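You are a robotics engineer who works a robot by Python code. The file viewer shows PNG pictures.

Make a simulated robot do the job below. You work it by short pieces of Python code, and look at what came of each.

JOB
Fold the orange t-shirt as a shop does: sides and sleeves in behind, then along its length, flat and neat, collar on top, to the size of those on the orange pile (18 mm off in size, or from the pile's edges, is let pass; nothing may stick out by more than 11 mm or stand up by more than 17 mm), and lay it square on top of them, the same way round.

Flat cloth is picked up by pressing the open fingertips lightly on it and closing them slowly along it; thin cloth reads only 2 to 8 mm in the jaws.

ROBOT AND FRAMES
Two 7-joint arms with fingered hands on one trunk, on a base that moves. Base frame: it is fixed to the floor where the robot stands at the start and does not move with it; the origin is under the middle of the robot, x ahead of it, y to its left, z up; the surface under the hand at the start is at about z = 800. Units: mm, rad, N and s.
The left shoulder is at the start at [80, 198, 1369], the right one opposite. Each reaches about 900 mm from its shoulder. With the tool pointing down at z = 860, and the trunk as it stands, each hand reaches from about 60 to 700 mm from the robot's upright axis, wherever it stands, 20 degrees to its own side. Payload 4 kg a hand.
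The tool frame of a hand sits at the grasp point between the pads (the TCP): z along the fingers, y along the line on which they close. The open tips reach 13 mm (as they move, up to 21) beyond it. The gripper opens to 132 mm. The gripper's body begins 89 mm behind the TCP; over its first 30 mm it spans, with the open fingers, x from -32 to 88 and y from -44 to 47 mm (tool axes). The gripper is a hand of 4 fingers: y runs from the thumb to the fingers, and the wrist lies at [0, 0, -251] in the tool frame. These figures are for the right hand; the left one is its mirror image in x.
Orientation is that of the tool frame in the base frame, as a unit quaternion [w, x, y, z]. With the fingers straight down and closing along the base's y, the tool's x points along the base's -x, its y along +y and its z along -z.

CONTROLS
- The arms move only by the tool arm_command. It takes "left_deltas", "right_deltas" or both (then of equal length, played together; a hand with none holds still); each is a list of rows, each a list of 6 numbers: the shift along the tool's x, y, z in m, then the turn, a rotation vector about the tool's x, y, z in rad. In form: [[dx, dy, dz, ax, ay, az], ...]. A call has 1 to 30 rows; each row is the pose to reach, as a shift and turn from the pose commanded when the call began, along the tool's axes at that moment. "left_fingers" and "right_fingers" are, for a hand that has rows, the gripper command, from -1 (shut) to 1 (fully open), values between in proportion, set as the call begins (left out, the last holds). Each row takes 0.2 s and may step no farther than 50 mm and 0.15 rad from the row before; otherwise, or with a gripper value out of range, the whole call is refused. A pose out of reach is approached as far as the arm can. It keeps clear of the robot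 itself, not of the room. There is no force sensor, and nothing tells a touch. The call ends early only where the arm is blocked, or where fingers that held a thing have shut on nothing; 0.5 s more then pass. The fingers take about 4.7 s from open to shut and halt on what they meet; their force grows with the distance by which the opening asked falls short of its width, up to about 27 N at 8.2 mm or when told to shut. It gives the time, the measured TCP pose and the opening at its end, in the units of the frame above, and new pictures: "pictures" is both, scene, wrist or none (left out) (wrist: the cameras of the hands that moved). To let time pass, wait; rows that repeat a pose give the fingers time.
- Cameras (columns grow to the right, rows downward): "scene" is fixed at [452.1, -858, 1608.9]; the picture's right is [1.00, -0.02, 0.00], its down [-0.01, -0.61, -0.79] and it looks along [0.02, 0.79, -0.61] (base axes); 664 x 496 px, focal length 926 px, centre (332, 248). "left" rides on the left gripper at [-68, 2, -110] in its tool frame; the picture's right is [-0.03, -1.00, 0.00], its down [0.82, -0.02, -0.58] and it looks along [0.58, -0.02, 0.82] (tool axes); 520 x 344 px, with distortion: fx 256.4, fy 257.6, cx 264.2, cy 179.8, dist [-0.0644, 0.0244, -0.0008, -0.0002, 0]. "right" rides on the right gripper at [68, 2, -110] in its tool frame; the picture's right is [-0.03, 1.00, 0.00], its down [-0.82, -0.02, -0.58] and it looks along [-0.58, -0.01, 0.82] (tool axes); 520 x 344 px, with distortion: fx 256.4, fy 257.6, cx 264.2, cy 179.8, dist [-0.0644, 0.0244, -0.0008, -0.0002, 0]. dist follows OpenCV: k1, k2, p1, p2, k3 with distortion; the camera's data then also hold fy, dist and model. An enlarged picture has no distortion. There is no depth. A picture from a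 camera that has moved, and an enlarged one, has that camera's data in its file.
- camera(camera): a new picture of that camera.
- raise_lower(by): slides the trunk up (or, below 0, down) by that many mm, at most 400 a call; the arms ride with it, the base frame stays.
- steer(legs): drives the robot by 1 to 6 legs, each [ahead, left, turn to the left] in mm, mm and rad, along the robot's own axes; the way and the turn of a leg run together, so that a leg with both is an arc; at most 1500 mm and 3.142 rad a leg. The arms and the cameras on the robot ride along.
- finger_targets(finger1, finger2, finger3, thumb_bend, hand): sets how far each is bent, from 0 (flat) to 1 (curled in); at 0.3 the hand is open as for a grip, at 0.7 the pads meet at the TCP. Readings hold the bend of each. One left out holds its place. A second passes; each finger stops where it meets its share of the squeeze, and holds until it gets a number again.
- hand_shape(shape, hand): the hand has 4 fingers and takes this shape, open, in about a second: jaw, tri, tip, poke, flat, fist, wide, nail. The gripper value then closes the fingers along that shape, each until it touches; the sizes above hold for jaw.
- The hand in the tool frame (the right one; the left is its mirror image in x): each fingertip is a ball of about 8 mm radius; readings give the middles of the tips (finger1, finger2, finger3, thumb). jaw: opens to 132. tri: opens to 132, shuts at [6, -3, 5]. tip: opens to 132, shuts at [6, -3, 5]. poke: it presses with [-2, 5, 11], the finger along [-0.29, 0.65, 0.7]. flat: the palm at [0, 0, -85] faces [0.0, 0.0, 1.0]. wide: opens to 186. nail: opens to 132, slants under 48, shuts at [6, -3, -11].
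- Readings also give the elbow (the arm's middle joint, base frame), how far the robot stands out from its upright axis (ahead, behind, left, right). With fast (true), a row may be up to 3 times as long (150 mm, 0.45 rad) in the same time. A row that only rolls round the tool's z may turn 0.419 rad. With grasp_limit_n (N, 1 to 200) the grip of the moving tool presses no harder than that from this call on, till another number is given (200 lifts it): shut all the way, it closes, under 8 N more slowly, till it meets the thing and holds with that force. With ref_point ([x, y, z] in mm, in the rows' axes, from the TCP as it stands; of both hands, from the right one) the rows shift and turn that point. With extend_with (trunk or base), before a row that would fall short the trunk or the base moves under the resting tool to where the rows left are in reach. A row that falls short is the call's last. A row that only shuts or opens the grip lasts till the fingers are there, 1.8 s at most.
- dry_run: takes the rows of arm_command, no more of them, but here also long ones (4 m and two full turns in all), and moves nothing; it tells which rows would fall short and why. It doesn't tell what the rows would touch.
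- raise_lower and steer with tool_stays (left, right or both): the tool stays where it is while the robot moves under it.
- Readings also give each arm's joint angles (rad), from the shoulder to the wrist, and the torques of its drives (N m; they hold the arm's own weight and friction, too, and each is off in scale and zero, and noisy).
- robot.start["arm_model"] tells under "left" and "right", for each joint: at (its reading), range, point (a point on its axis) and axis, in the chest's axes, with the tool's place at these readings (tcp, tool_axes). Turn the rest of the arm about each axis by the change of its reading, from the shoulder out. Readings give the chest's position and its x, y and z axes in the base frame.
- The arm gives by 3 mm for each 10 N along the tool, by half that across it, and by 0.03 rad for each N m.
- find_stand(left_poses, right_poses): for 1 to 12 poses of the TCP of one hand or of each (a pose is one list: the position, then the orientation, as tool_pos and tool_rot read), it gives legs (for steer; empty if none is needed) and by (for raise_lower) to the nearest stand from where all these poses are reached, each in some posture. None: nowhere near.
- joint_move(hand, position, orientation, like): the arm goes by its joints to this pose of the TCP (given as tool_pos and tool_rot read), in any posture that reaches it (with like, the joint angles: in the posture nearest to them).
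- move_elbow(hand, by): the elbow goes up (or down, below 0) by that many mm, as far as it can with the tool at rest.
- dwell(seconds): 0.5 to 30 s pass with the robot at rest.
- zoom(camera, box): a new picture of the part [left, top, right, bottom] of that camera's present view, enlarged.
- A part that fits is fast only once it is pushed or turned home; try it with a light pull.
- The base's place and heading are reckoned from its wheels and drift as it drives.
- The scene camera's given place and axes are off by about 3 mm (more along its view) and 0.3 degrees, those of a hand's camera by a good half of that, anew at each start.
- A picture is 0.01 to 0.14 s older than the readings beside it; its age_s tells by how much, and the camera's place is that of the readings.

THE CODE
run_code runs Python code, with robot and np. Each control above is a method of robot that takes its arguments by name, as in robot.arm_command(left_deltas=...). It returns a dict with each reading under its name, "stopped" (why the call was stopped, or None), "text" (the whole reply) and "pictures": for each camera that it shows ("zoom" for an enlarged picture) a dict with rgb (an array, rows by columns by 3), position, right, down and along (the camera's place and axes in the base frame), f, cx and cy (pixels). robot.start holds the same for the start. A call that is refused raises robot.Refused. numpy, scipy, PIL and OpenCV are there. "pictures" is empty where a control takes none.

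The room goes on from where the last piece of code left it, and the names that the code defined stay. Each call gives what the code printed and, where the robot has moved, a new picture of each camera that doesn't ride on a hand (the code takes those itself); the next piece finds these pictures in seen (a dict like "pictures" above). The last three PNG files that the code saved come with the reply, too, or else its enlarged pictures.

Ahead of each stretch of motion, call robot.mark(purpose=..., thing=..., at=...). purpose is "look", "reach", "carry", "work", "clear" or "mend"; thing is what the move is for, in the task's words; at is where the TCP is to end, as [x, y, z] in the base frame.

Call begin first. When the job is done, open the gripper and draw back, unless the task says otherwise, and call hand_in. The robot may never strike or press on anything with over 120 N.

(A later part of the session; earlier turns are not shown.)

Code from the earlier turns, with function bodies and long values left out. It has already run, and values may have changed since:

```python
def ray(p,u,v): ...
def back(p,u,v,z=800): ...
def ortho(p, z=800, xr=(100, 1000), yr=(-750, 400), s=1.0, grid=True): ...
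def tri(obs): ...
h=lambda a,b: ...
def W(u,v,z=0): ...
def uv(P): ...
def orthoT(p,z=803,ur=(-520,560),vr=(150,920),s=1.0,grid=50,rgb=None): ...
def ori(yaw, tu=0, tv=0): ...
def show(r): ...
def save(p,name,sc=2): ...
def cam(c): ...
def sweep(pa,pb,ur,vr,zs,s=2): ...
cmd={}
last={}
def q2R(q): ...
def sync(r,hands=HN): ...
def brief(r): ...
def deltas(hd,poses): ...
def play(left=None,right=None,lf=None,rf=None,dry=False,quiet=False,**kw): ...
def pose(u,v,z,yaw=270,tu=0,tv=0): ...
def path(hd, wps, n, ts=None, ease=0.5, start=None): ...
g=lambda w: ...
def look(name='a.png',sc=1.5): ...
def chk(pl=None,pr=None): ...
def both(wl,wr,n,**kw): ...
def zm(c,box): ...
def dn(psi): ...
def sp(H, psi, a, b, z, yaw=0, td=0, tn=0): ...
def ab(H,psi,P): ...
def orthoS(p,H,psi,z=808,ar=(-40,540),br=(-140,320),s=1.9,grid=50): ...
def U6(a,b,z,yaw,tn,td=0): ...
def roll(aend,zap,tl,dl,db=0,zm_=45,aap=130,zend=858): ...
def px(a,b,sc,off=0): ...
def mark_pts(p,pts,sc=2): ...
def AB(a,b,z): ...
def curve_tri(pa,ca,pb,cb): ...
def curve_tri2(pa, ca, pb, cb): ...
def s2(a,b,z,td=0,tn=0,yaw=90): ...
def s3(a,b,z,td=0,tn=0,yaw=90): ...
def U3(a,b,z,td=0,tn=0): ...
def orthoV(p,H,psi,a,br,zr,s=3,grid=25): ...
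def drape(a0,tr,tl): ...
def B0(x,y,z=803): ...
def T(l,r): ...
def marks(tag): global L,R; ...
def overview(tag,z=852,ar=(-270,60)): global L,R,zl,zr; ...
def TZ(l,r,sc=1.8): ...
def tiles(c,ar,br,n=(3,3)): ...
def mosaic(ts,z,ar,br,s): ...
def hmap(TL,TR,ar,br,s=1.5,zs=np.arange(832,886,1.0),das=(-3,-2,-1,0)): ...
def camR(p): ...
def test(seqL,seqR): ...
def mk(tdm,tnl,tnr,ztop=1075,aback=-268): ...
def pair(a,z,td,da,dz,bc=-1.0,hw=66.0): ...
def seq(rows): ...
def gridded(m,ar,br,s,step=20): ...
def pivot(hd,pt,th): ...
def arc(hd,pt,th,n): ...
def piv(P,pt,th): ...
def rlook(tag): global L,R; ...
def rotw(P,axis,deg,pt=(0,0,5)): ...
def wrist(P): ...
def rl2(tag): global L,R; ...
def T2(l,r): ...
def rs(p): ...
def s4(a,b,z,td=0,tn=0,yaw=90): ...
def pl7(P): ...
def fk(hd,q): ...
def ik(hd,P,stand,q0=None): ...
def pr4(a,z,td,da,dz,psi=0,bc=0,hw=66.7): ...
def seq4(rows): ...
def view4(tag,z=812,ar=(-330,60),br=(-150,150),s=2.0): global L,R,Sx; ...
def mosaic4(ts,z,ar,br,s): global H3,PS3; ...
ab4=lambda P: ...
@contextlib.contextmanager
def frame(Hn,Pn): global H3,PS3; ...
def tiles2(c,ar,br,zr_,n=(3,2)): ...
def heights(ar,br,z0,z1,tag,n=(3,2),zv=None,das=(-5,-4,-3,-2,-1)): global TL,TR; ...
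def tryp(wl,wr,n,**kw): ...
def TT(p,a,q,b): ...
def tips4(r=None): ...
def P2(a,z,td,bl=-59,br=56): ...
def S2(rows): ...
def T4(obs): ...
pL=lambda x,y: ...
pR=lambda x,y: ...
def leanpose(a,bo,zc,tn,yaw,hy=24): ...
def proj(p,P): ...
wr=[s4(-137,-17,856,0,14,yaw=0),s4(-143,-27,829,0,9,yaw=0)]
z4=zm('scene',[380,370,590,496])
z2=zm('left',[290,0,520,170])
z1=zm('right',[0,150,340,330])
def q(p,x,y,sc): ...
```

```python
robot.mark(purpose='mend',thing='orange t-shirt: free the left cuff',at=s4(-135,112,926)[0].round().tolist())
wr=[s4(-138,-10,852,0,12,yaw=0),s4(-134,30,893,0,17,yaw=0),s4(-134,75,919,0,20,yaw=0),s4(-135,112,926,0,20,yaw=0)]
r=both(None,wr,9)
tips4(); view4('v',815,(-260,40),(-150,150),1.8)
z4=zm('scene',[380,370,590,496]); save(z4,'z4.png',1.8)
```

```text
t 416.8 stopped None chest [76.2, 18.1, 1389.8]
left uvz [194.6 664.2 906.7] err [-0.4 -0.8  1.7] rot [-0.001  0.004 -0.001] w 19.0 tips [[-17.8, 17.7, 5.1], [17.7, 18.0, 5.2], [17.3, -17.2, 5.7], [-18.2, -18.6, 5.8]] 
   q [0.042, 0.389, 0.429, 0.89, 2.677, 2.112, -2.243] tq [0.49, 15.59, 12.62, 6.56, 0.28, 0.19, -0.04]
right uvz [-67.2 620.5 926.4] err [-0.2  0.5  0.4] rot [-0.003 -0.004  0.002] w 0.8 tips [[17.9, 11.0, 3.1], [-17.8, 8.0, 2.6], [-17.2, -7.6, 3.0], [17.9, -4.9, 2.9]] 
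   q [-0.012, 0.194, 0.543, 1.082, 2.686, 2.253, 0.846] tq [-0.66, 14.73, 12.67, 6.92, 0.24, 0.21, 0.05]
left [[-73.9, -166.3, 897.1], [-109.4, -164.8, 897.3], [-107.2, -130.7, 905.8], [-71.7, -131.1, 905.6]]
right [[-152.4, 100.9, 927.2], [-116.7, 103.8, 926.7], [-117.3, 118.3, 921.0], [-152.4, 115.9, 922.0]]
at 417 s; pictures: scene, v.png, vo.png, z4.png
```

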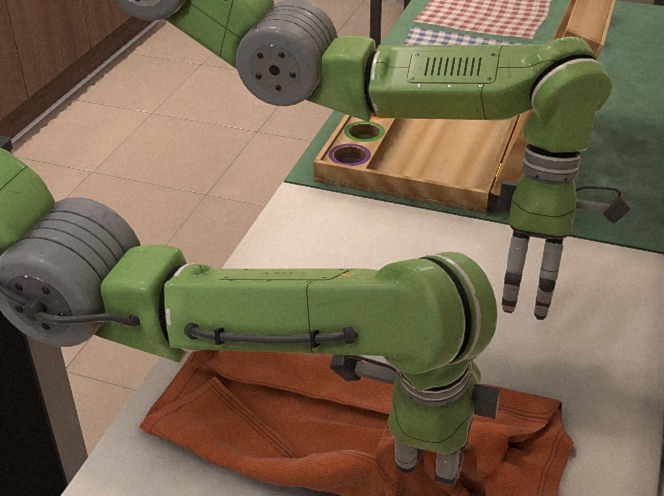

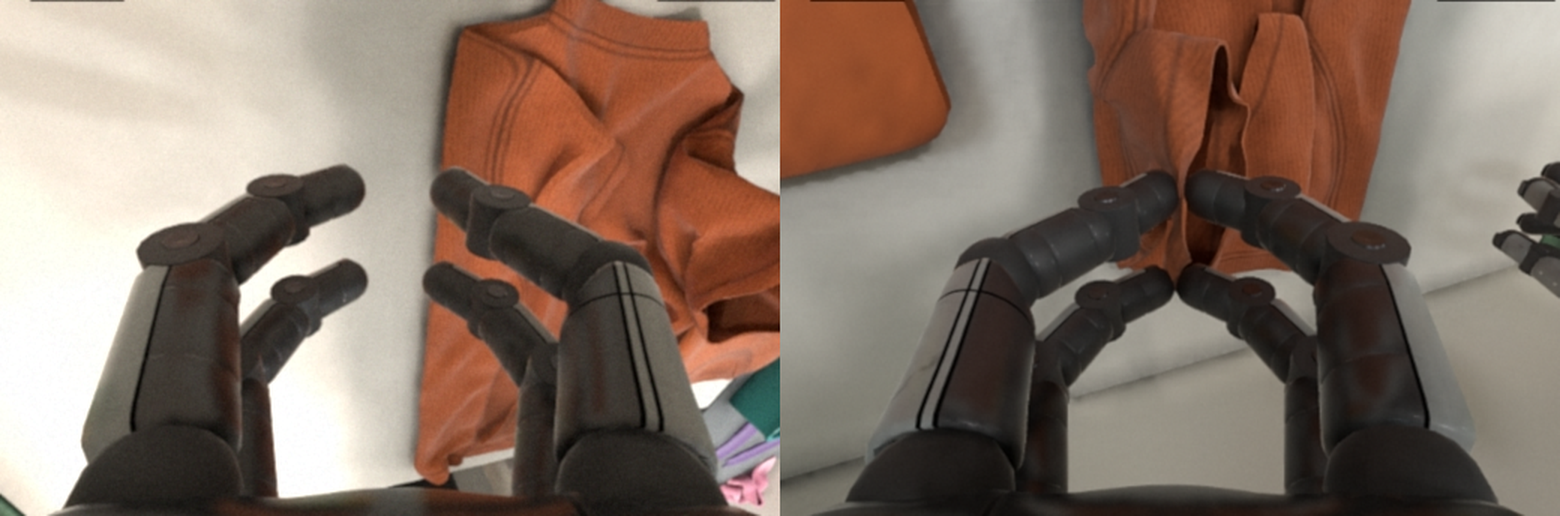

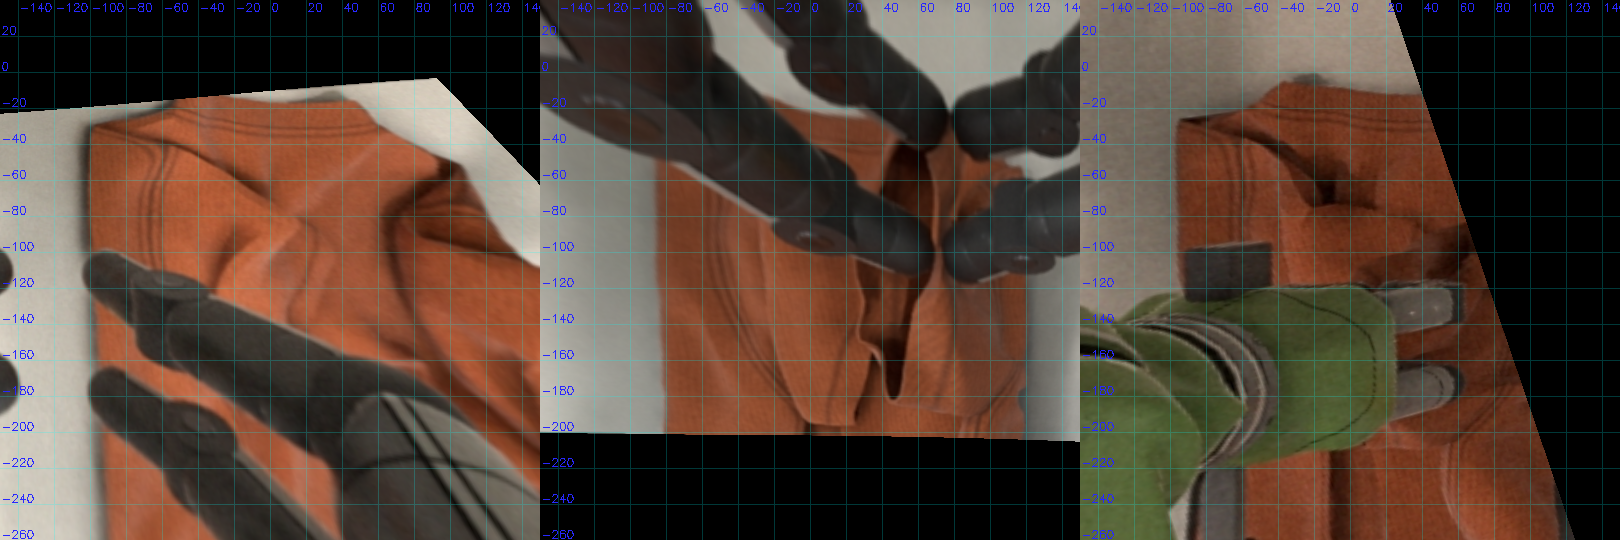

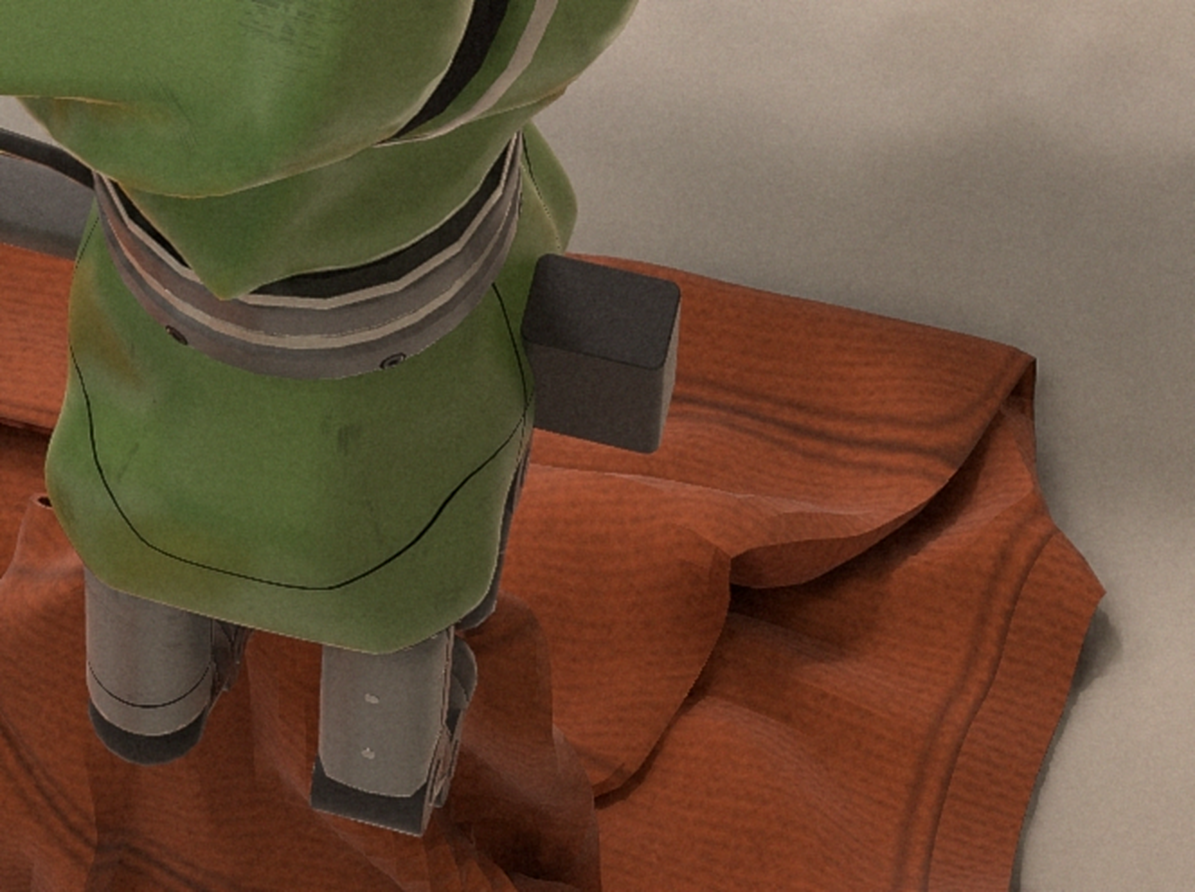

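```python
robot.mark(purpose='mend',thing='orange t-shirt: smooth the left sleeve',at=s4(-116,-22,816.7)[0].round().tolist())
wl=[s4(-108,-60,880,0,-7,yaw=3),s4(-116,-26,850,0,-1,yaw=3),s4(-116,-22,822,0,-1,yaw=3)]
r=both(wl,None,10,lf=g(50))
r=both([s4(-116,-22,816.9,0,-1,yaw=3)],None,2)
tips4(); L,R=look('a.png',1.6)
```

```text
t 419.7 stopped None chest [75.8, 17.5, 1389.8]
left uvz [ 67.1 638.4 822.6] err [ 0.1 -0.6  0.6] rot [-0.002  0.01  -0.002] w 48.6 tips [[-19.0, 32.9, 5.9], [17.4, 33.4, 5.7], [18.2, -32.8, 5.5], [-18.1, -32.7, 6.5]] 
   q [-0.326, 0.513, 0.208, 0.75, 2.604, 1.765, -1.733] tq [0.52, 16.18, 12.05, 6.33, 0.03, 0.01, -0.07]
right uvz [-67.4 620.5 926.3] err [-0.4  0.5  0.3] rot [-0.003 -0.004  0.002] w 0.8 tips [[17.9, 11.0, 3.1], [-17.8, 8.0, 2.6], [-17.2, -7.6, 3.0], [17.9, -4.9, 2.9]] 
   q [-0.014, 0.195, 0.543, 1.08, 2.684, 2.253, 0.848] tq [-0.11, 14.71, 12.61, 6.95, 0.35, 0.09, 0.02]
t 420.4 stopped None chest [75.6, 17.6, 1389.9]
left uvz [ 68.  638.2 818.5] err [ 1.  -0.8  1.6] rot [-0.002  0.01  -0.002] w 48.6 tips [[-18.0, 32.5, 5.1], [18.0, 32.0, 4.5], [18.2, -33.5, 4.4], [-18.1, -32.7, 6.5]] 
   q [-0.325, 0.522, 0.197, 0.742, 2.611, 1.745, -1.726] tq [0.86, 15.05, 10.81, 5.45, 0.03, 0.05, -0.01]
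right uvz [-67.5 620.4 926.4] err [-0.5  0.4  0.4] rot [-0.003 -0.004  0.002] w 0.8 tips [[17.9, 11.0, 3.1], [-17.8, 8.0, 2.6], [-17.2, -7.6, 3.0], [17.9, -4.9, 2.9]] 
   q [-0.014, 0.195, 0.543, 1.08, 2.684, 2.253, 0.848] tq [-0.17, 14.71, 12.39, 6.87, 0.38, 0.11, 0.03]
left [[-100.4, -56.3, 813.2], [-136.3, -54.0, 813.7], [-133.3, 11.4, 814.3], [-97.0, 8.8, 812.3]]
right [[-152.5, 101.1, 927.2], [-116.8, 104.0, 926.7], [-117.4, 118.6, 921.0], [-152.5, 116.1, 922.0]]
at 420 s; pictures: scene, a.png
```

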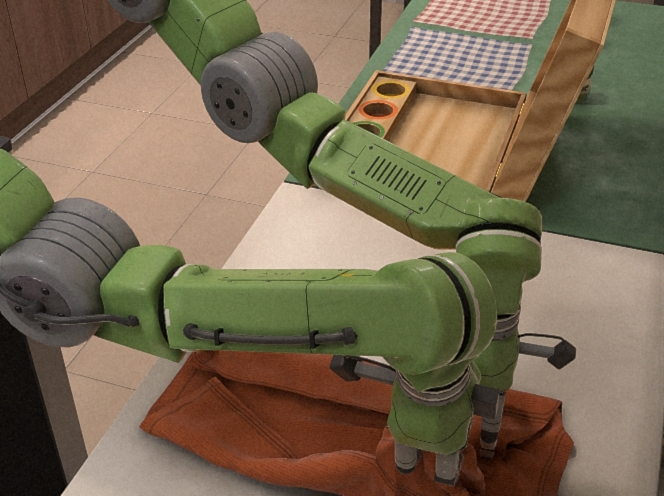

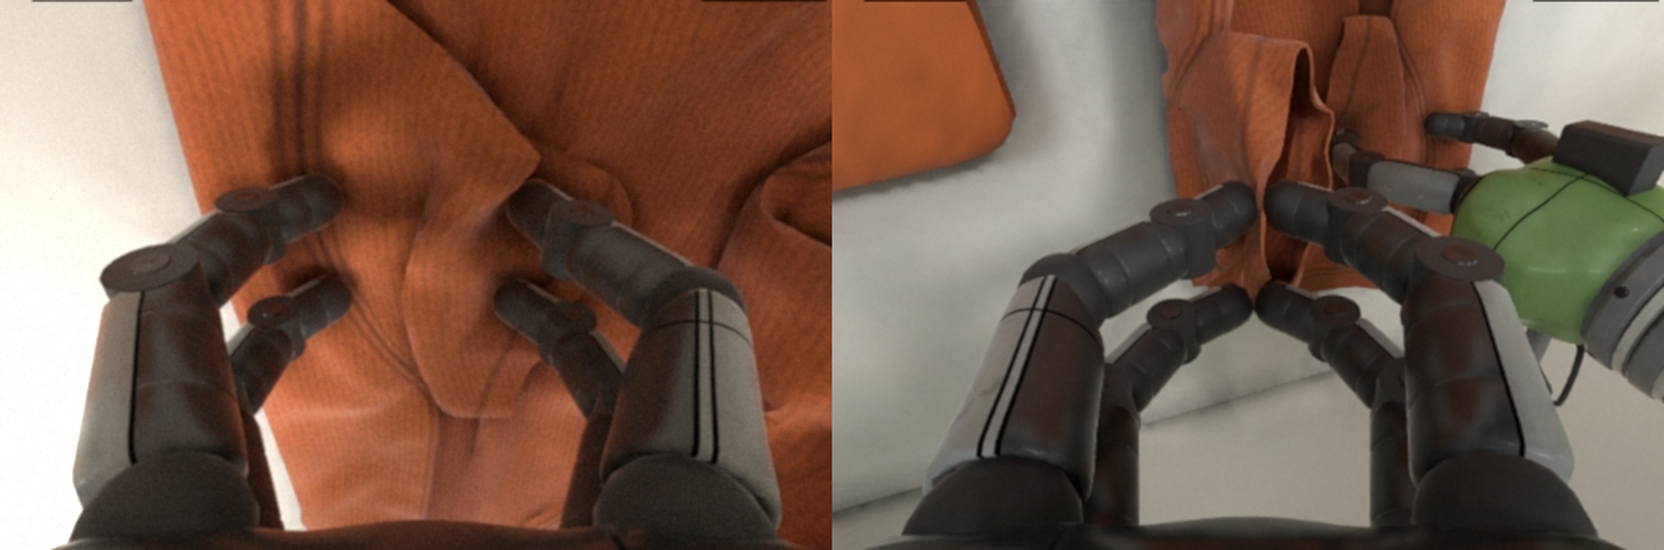

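```python
print(last['left_bend'])
r=robot.finger_targets(finger3=0.42,thumb_bend=0.42,hand='left'); last.update(r); print(r['left_bend']); brief(r)
tips4(); L,R=look('a.png',1.6)
z4=zm('scene',[440,370,590,496]); save(z4,'z4.png',1.5)
```

```text
[0.55, 0.55, 0.55, 0.55]
[0.55, 0.55, 0.43, 0.44]
t 421.5 stopped None chest [75.5, 17.6, 1389.8]
left uvz [ 68.1 638.2 818.5] err [ 1.1 -0.8  1.6] rot [-0.002  0.01  -0.002] w 72.0 tips [[-18.0, 32.5, 5.1], [18.5, 33.2, 4.9], [18.4, -52.5, 5.4], [-18.1, -54.4, 5.2]] 
   q [-0.325, 0.522, 0.197, 0.742, 2.611, 1.745, -1.726] tq [0.33, 15.18, 11.06, 5.59, -0.01, -0.05, 0.0]
right uvz [-67.5 620.4 926.4] err [-0.5  0.4  0.4] rot [-0.003 -0.004  0.002] w 0.8 tips [[17.9, 11.0, 3.1], [-17.8, 8.0, 2.6], [-17.2, -7.6, 3.0], [17.9, -4.9, 2.9]] 
   q [-0.014, 0.195, 0.541, 1.08, 2.686, 2.253, 0.848] tq [-0.08, 14.05, 12.84, 7.55, 0.33, 0.18, 0.0]
left [[-100.4, -56.4, 813.2], [-136.9, -55.3, 813.3], [-132.5, 30.3, 813.5], [-96.0, 30.4, 813.8]]
right [[-152.5, 101.1, 927.2], [-116.8, 104.0, 926.7], [-117.4, 118.6, 921.0], [-152.5, 116.1, 922.0]]
at 422 s; pictures: scene, a.png, z4.png
```

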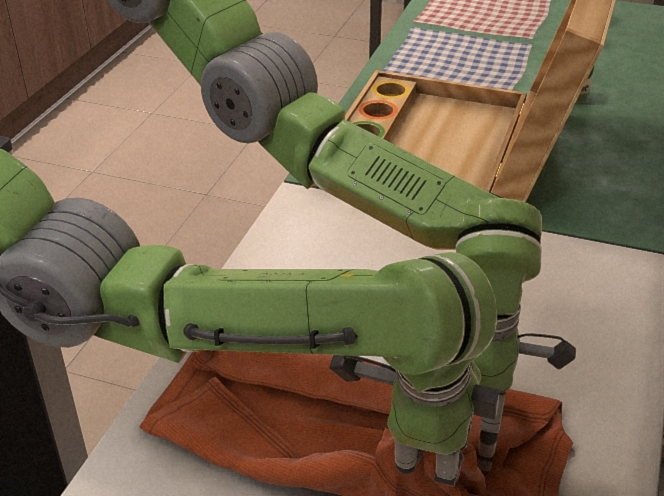

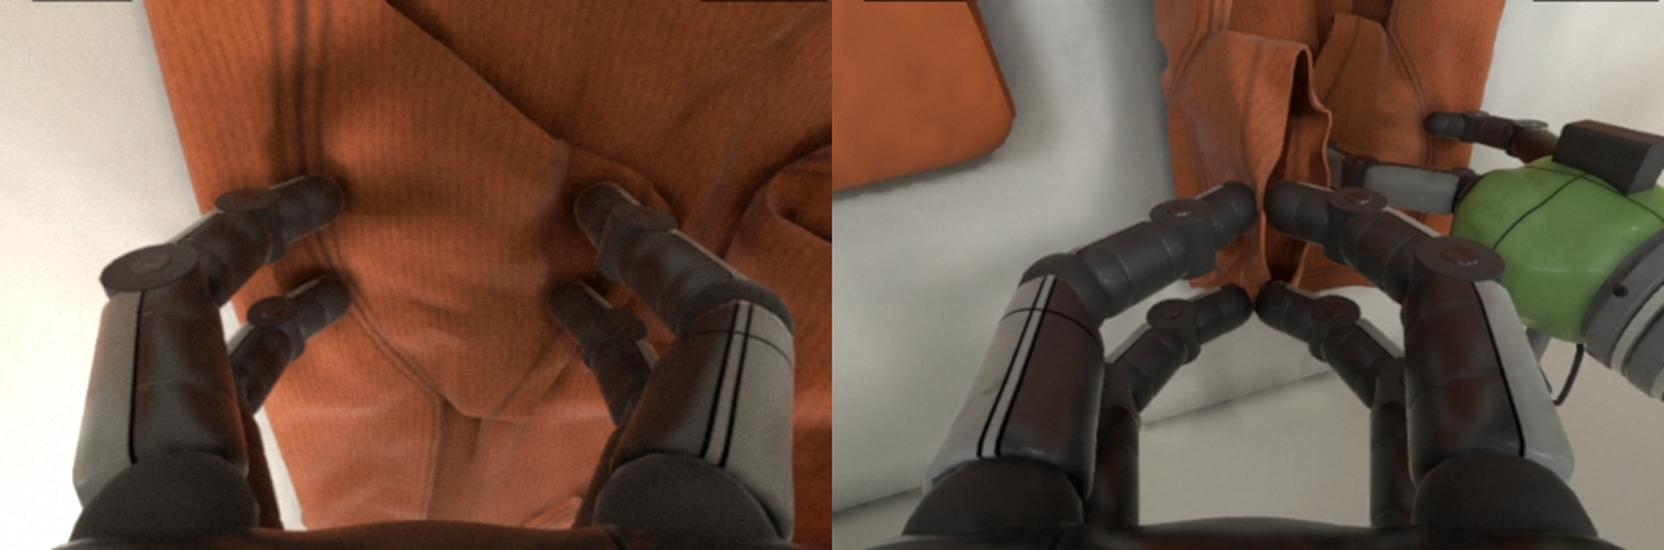

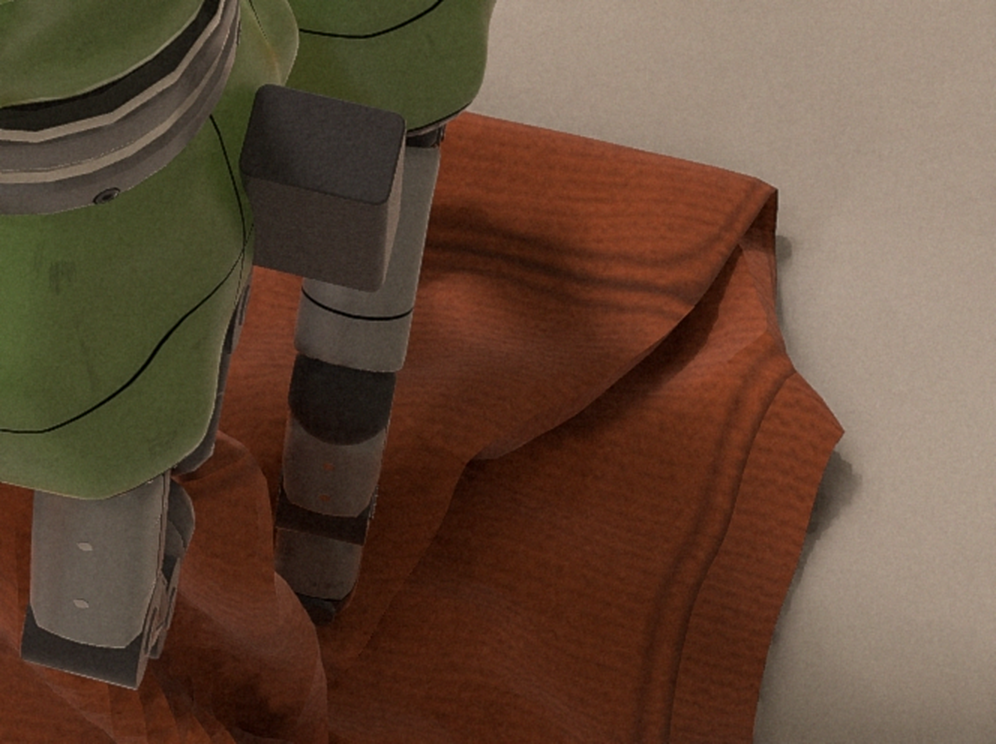

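```python
robot.mark(purpose='work',thing='orange t-shirt: fold the right sleeve in',at=s4(-156,-34,830)[0].round().tolist())
wl=[s4(-116,-22,840,0,-1,yaw=3),s4(-108,-75,880,0,-9,yaw=3),s4(-90,-150,905,0,-15,yaw=3)]
wr=[s4(-135,112,928,0,20,yaw=0),s4(-136,90,932,0,18,yaw=0),s4(-138,40,922,0,12,yaw=0)]
r=both(wl,wr,9,ts=[1,2,3])
wl=[s4(-88,-170,910,0,-15,yaw=3)]
wr=[s4(-142,-2,895,0,4,yaw=0),s4(-148,-26,863,0,-2,yaw=0),s4(-156,-34,832,0,-4,yaw=0)]
r=both(wl,wr,9,lf=g(10),ease=0.3)
tips4(); view4('v',815,(-260,40),(-150,150),1.8)
z4=zm('scene',[380,370,590,496]); save(z4,'z4.png',1.8)
```

```text
t 424.6 stopped None chest [76.6, 18.8, 1389.8]
left uvz [195.  663.9 905.8] err [ 0.  -1.1  0.8] rot [-0.003  0.007 -0.   ] w 72.2 tips [[-18.1, 34.4, 6.0], [18.5, 33.2, 4.9], [18.5, -54.4, 4.7], [-18.4, -55.0, 5.1]] 
   q [0.042, 0.384, 0.438, 0.883, 2.679, 2.107, -2.241] tq [0.06, 15.43, 12.96, 6.77, 0.31, 0.11, -0.01]
right uvz [  5.3 617.6 922.1] err [0.3 0.6 0.1] rot [-0.001  0.002  0.001] w 0.8 tips [[17.9, 11.0, 3.1], [-17.8, 8.0, 2.6], [-17.2, -7.6, 3.0], [17.9, -4.9, 2.9]] 
   q [-0.229, 0.241, 0.513, 1.066, 2.573, 2.203, 1.058] tq [-0.09, 14.83, 12.95, 7.46, 0.15, 0.1, 0.01]
t 426.9 stopped None chest [76.8, 19.3, 1389.8]
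left uvz [215.1 666.1 911.4] err [ 0.1 -0.9  1.4] rot [-0.003  0.005 -0.   ] w 9.5 tips [[-18.1, 13.3, 5.9], [18.5, 12.7, 5.8], [17.3, -13.1, 4.1], [-17.5, -12.3, 4.8]] 
   q [0.08, 0.393, 0.449, 0.871, 2.665, 2.131, -2.29] tq [0.64, 16.2, 12.59, 6.23, 0.36, 0.12, -0.08]
right uvz [ 79.8 599.8 832.6] err [0.8 0.8 0.6] rot [-0.002 -0.001 -0.001] w 0.8 tips [[17.9, 11.0, 3.1], [-17.8, 8.0, 2.6], [-17.2, -7.6, 3.0], [17.9, -4.9, 2.9]] 
   q [-0.511, 0.503, 0.22, 0.785, 2.485, 1.864, 1.485] tq [-0.23, 16.4, 12.41, 7.12, 0.05, 0.03, -0.02]
left [[-71.5, -182.3, 902.1], [-108.0, -180.0, 902.7], [-105.5, -155.5, 910.9], [-70.8, -157.9, 909.7]]
right [[-173.1, -45.6, 828.7], [-137.4, -42.6, 829.5], [-138.0, -27.0, 830.2], [-173.1, -29.8, 830.0]]
at 427 s; pictures: scene, v.png, vo.png, z4.png
```

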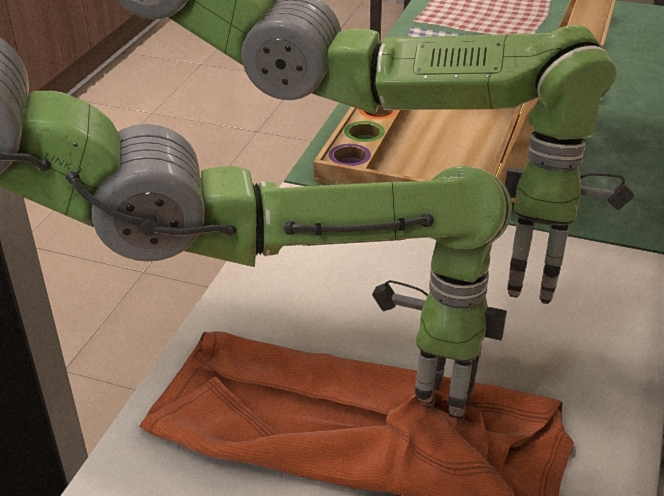

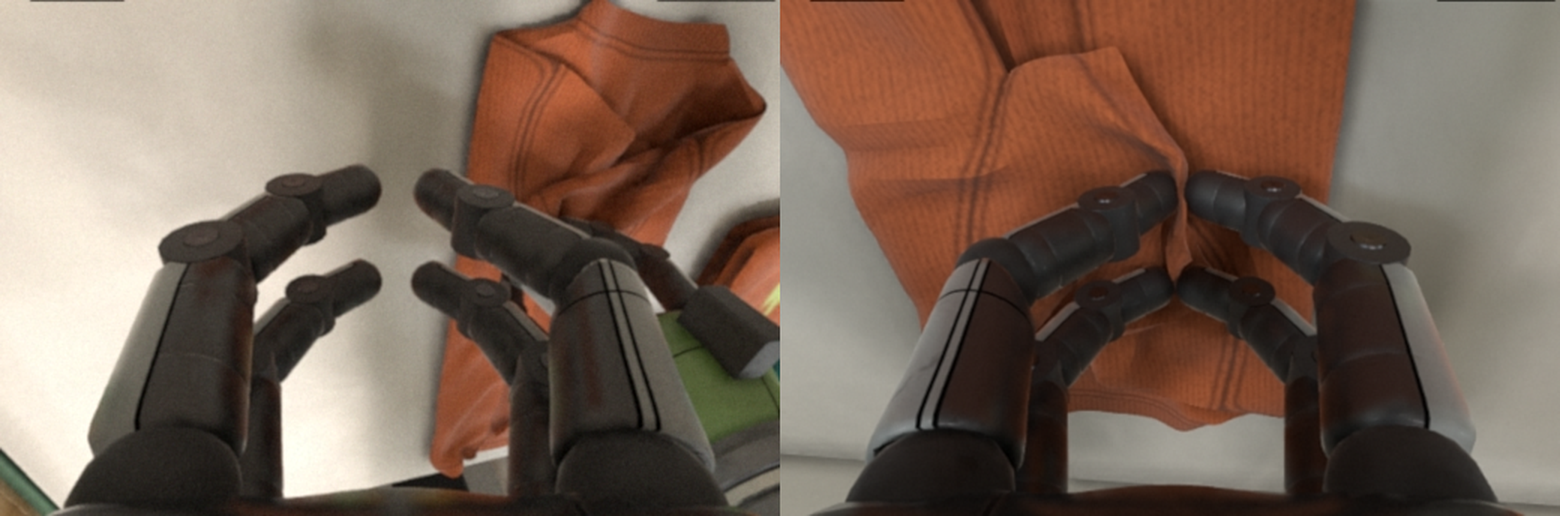

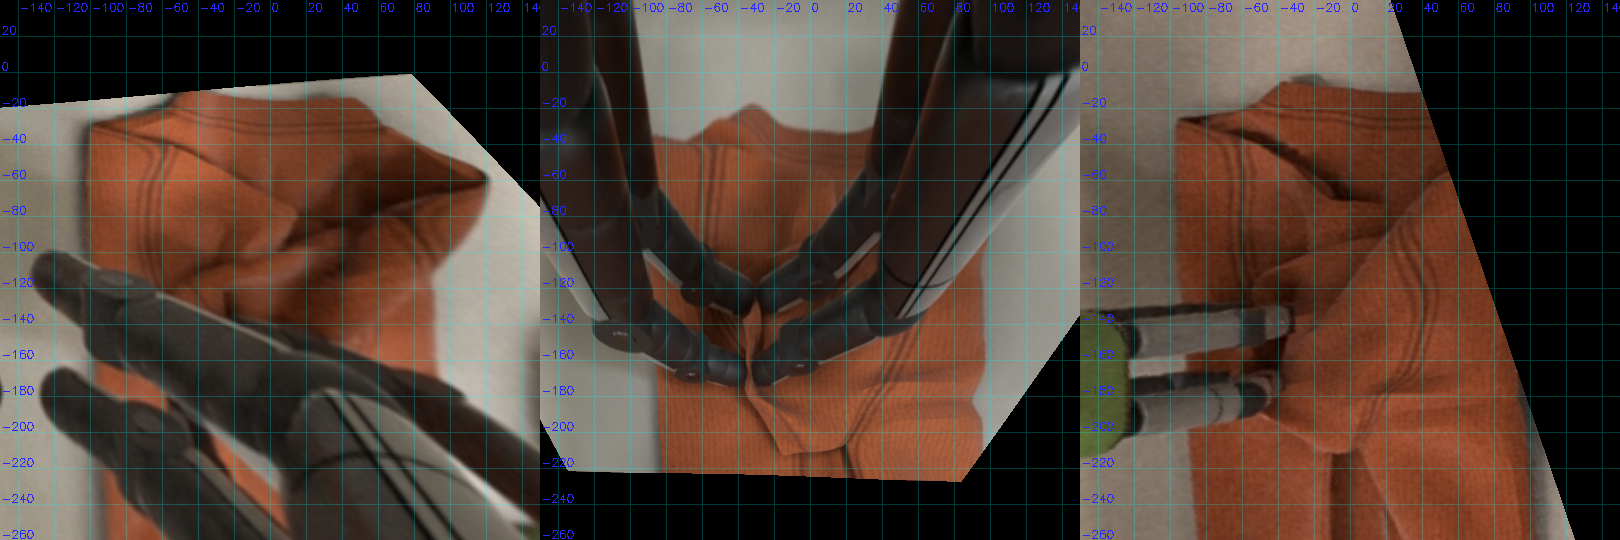

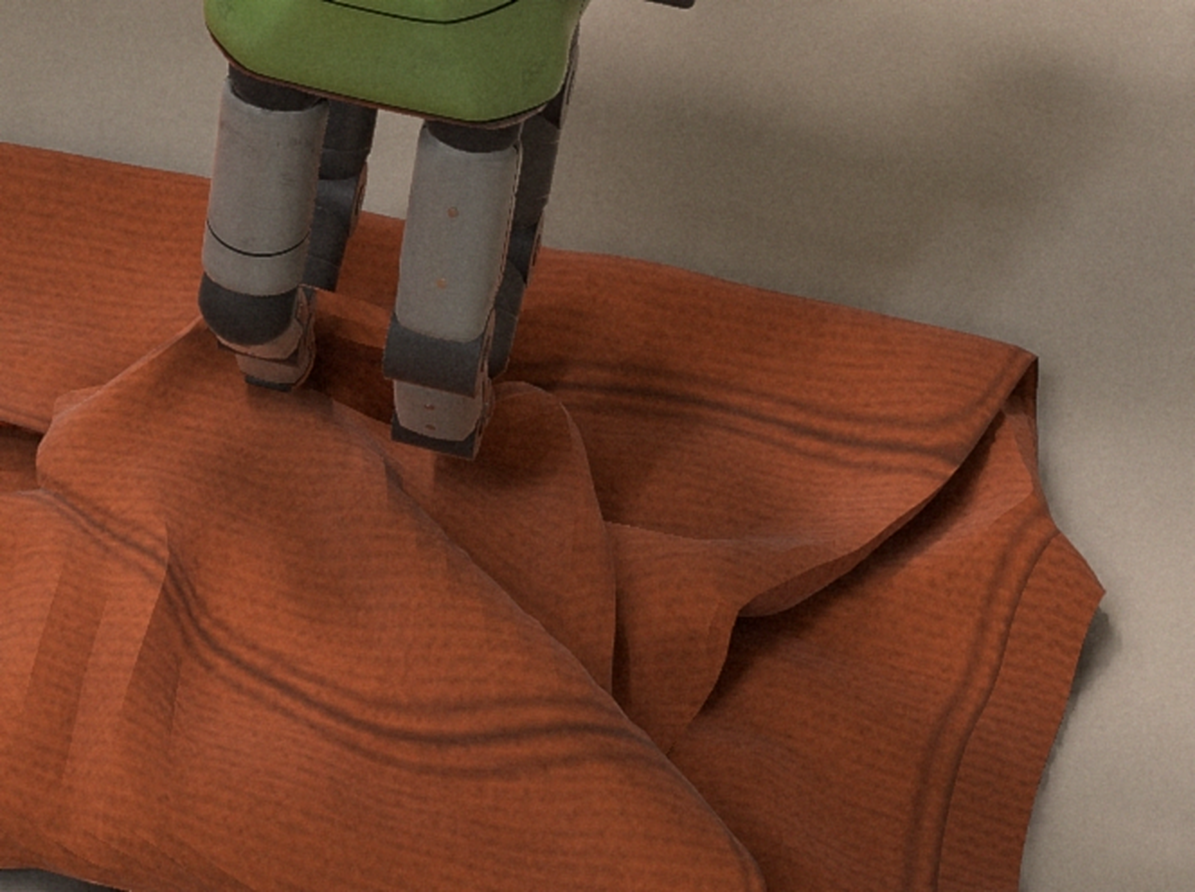

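```python
robot.mark(purpose='clear',thing='orange t-shirt: right sleeve',at=s4(-165,40,935)[0].round().tolist())
r=both(None,[s4(-155,-37,831,0,-4,yaw=0)],4,rf=g(22))
wr=[s4(-155,-38,860,0,-2,yaw=0),s4(-160,5,915,0,2,yaw=0),s4(-165,45,940,0,4,yaw=0)]
r=both([cmd['left']],wr,12,rf=g(90),lf=g(10))
tips4(); view4('v',815,(-260,40),(-150,150),1.8)
z4=zm('scene',[380,370,590,496]); save(z4,'z4.png',1.8)
```

```text
t 428.5 stopped None chest [76.7, 19.1, 1389.8]
left uvz [215.  666.1 911.4] err [-0.  -0.9  1.4] rot [-0.003  0.005 -0.   ] w 9.5 tips [[-18.1, 13.3, 5.9], [18.5, 12.7, 5.8], [17.3, -13.1, 4.1], [-17.5, -12.3, 4.8]] 
   q [0.08, 0.393, 0.449, 0.871, 2.663, 2.131, -2.29] tq [0.4, 16.0, 12.69, 6.47, 0.31, 0.22, -0.04]
right uvz [ 82.8 600.3 830.8] err [ 0.8  0.3 -0.2] rot [-0.002 -0.001 -0.001] w 22.8 tips [[17.3, 17.5, 5.5], [-18.9, 19.2, 5.5], [-18.3, -18.8, 5.3], [17.8, -19.6, 5.1]] 
   q [-0.515, 0.518, 0.206, 0.771, 2.494, 1.848, 1.497] tq [-0.35, 17.06, 12.46, 7.08, -0.21, 0.04, -0.02]
t 431.4 stopped None chest [76.2, 18.7, 1389.8]
left uvz [214.6 666.  911.6] err [-0.4 -1.   1.6] rot [-0.003  0.007 -0.   ] w 9.5 tips [[-18.1, 13.3, 5.9], [18.5, 12.7, 5.8], [17.3, -13.1, 4.1], [-17.5, -12.3, 4.8]] 
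   q [0.08, 0.394, 0.447, 0.869, 2.665, 2.131, -2.29] tq [0.42, 15.99, 12.68, 6.47, 0.3, 0.17, -0.04]
right uvz [ -0.  590.2 940.6] err [-0.   0.2  0.6] rot [-0.001 -0.005  0.001] w 86.1 tips [[17.6, 52.4, 4.6], [-18.1, 52.8, 4.9], [-17.8, -52.8, 4.3], [18.4, -52.6, 5.0]] 
   q [-0.307, 0.136, 0.649, 1.108, 2.306, 2.388, 0.988] tq [0.0, 13.55, 13.08, 7.43, -0.04, 0.07, -0.03]
left [[-71.6, -181.9, 902.3], [-108.2, -179.5, 903.0], [-105.6, -155.1, 911.1], [-70.9, -157.4, 909.9]]
right [[-182.4, -7.5, 939.4], [-146.7, -8.0, 939.2], [-146.9, 97.4, 932.9], [-183.1, 97.2, 932.2]]
at 431 s; pictures: scene, v.png, vo.png, z4.png
```

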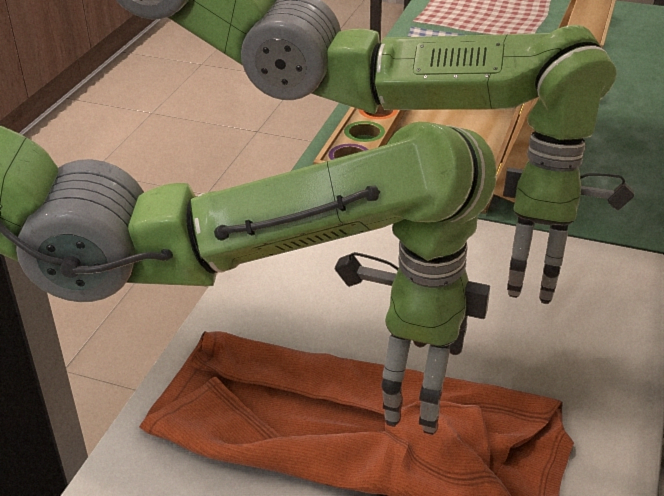

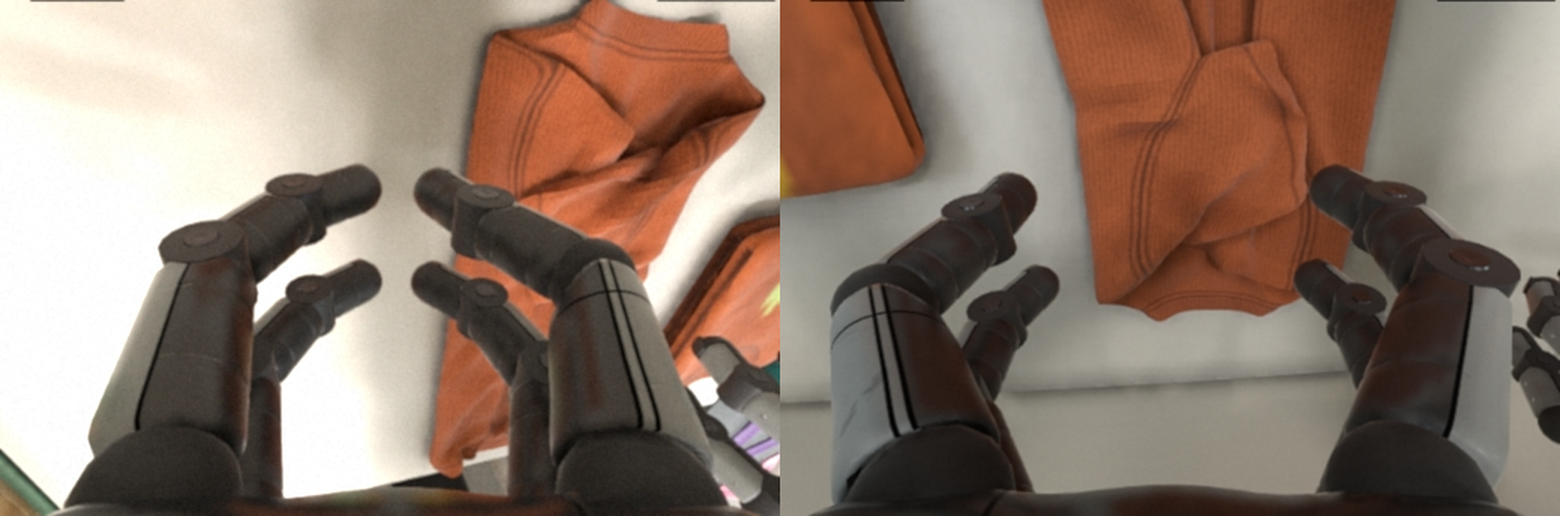

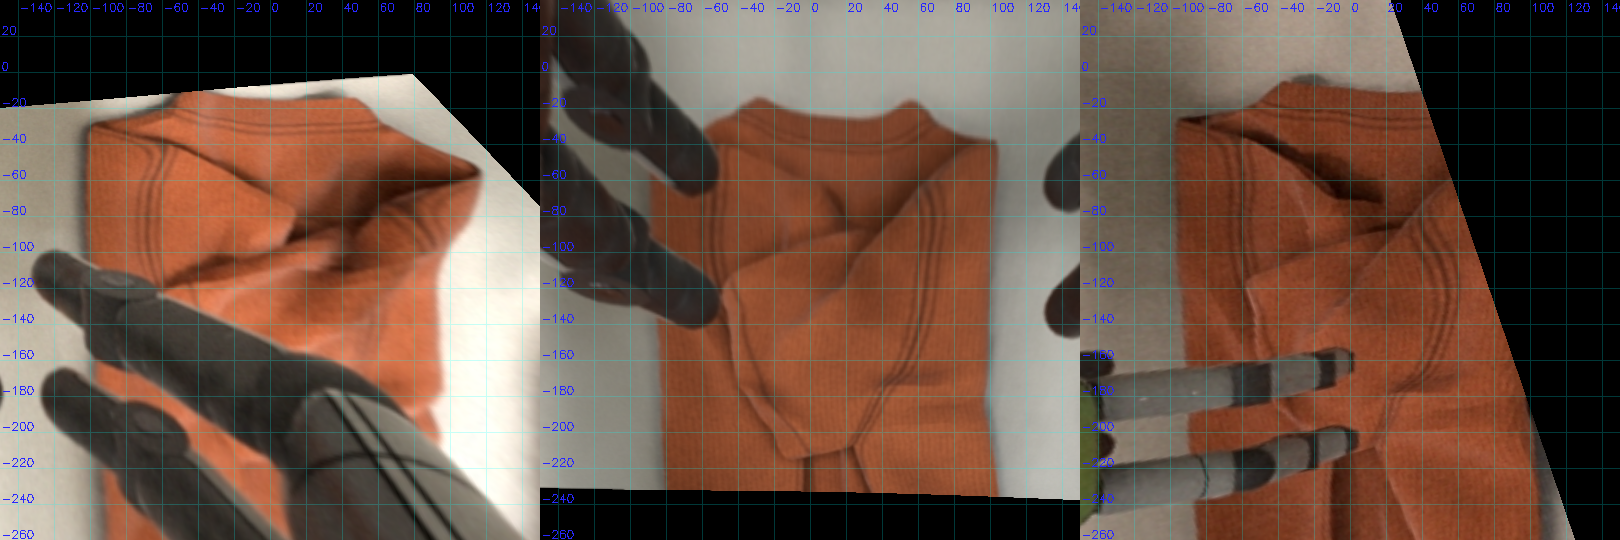

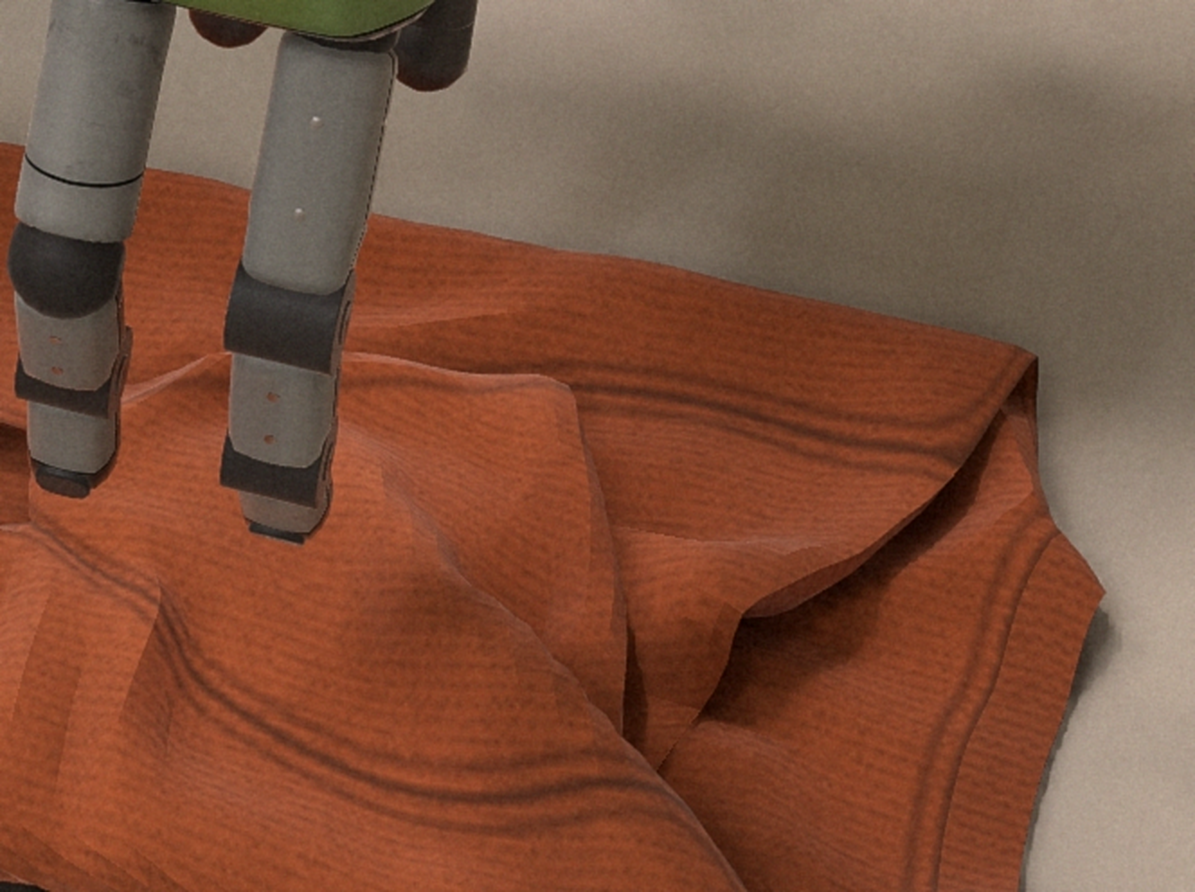

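```python
z2=zm('left',[300,0,520,150]); save(z2,'z2.png',2)
z1=zm('right',[160,20,400,220]); save(z1,'z1.png',2)
```

```text
at 431 s; pictures: z2.png, z1.png
```

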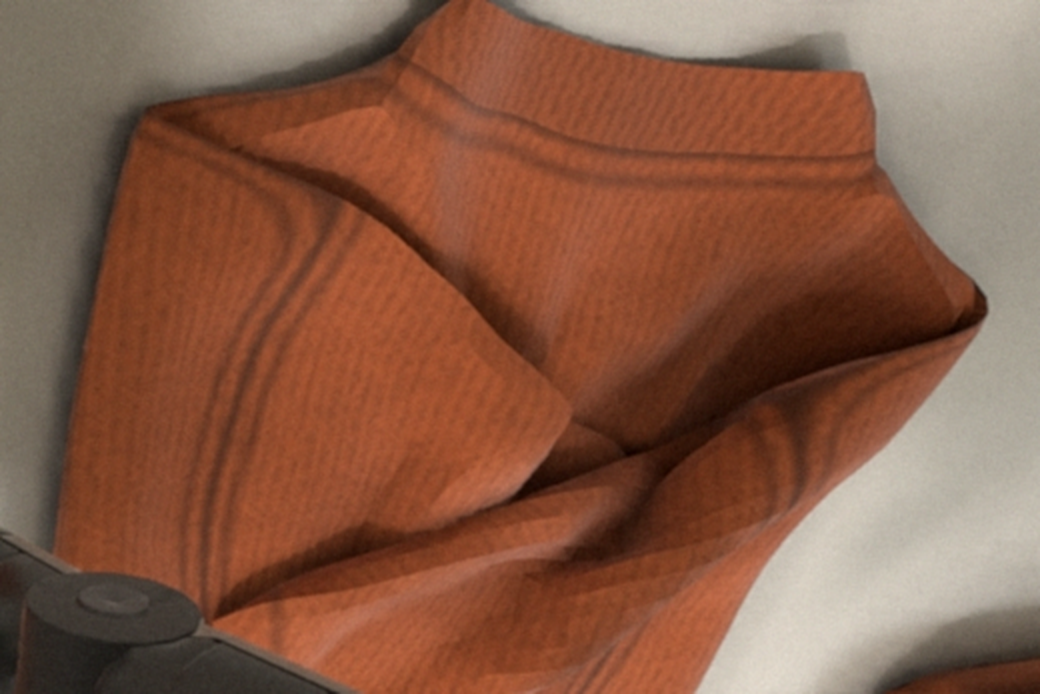

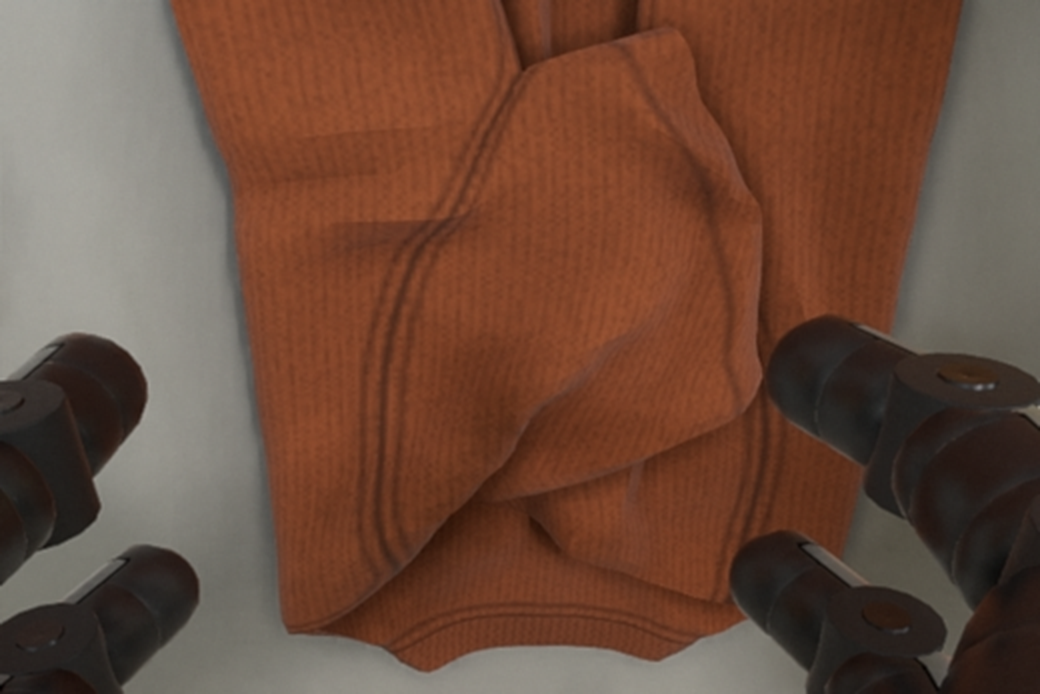

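```python
print('R shoulder',T4([q(z1,288,628,2),q(z2,987,310,2)]))
print('R neck',T4([q(z1,428,670,2),q(z2,863,73,2)]))
print('L neck',T4([q(z1,660,660,2),q(z4,1103,593,1.8)]))
print('R armhole top',T4([q(z1,392,570,2),q(z2,770,400,2)]), T4([q(z1,392,570,2),q(z4,680,800,1.8)]))
print('R top corner',T4([q(z1,752,402,2),q(z4,572,385,1.8)]))
print('L kink',T4([q(z1,570,555,2),q(z2,570,410,2),q(z4,740,615,1.8)]))
print('R cuff kink',T4([q(z1,760,210,2),q(z4,225,352,1.8)]))
print('R underarm',T4([q(z1,525,72,2),q(z4,30,525,1.8)]))
print('seam at wrinkle',T4([q(z1,440,222,2),q(z4,160,590,1.8)]))
```

```text
R shoulder (array([-51.4,  99.1, 827.7]), array([1.4, 1.4]))
R neck (array([-13.3,  54.7, 810.9]), array([1.2, 1.2]))
L neck (array([ -6. , -35.4, 811.1]), array([3.8, 3.8]))
R armhole top (array([-70.4,  62.6, 821.9]), array([3.6, 3.6])) (array([-74.2,  61.7, 837.4]), array([3.6, 3.6]))
R top corner (array([-114.9,  -50. ,  817.8]), array([3.7, 3.7]))
L kink (array([-71.6,   4.2, 825.9]), array([3. , 2.9, 2.7]))
R cuff kink (array([-177.9,  -33.5,  827.9]), array([2.8, 2.8]))
R underarm (array([-206.2,   23.1,  824.1]), array([1.5, 1.5]))
seam at wrinkle (array([-176.3,   43.8,  838.5]), array([2.7, 2.7]))
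at 431 s; pictures: none, as the robot has not moved
```

```python
robot.mark(purpose='mend',thing='orange t-shirt: smooth the right side',at=s4(-183,66,817)[0].round().tolist())
wl=[s4(-200,-160,915,0,-12,yaw=22),s4(-350,-70,905,0,-7,yaw=46),s4(-420,15,880,0,-4,yaw=61)]
wr=[s4(-172,55,925,0,3,yaw=32),s4(-180,63,895,-1,1,yaw=66),s4(-183,66,858,-1,0,yaw=90)]
r=both(wl,wr,17,ts=[1,2,3],lf=g(4),rf=g(56))
tips4(); view4('v',815,(-520,-100),(-150,150),1.6)
```

```text
t 435.8 stopped None chest [74.2, 18.8, 1389.8]
left uvz [ 31.  334.4 878.8] err [ 1.  -0.6 -1.2] rot [-0.003  0.004 -0.002] w 4.2 tips [[-17.8, 10.1, 4.6], [18.8, 9.1, 5.2], [17.9, -9.9, 5.0], [-18.5, -9.9, 5.4]] 
   q [-0.787, -0.461, 0.499, 1.836, 2.344, 2.302, -0.545] tq [0.78, 3.58, 8.59, 6.65, 0.08, -0.07, -0.09]
right uvz [-21.3 572.8 858.6] err [-0.3  0.8  0.6] rot [-0.    -0.003  0.001] w 55.9 tips [[18.5, 35.8, 5.2], [-18.0, 35.8, 5.0], [-18.2, -35.8, 5.5], [17.4, -35.3, 5.1]] 
   q [-0.312, 0.033, 0.656, 0.984, 2.454, 2.035, -0.377] tq [-0.09, 12.64, 12.44, 7.3, -0.09, -0.13, 0.0]
left [[-420.8, -6.1, 872.9], [-437.7, 26.3, 874.3], [-420.7, 34.7, 875.1], [-403.0, 3.0, 872.7]]
right [[-217.9, 84.8, 852.8], [-217.9, 48.3, 852.9], [-146.3, 48.0, 853.7], [-146.8, 83.6, 854.2]]
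at 436 s; pictures: scene, v.png, vo.png
```

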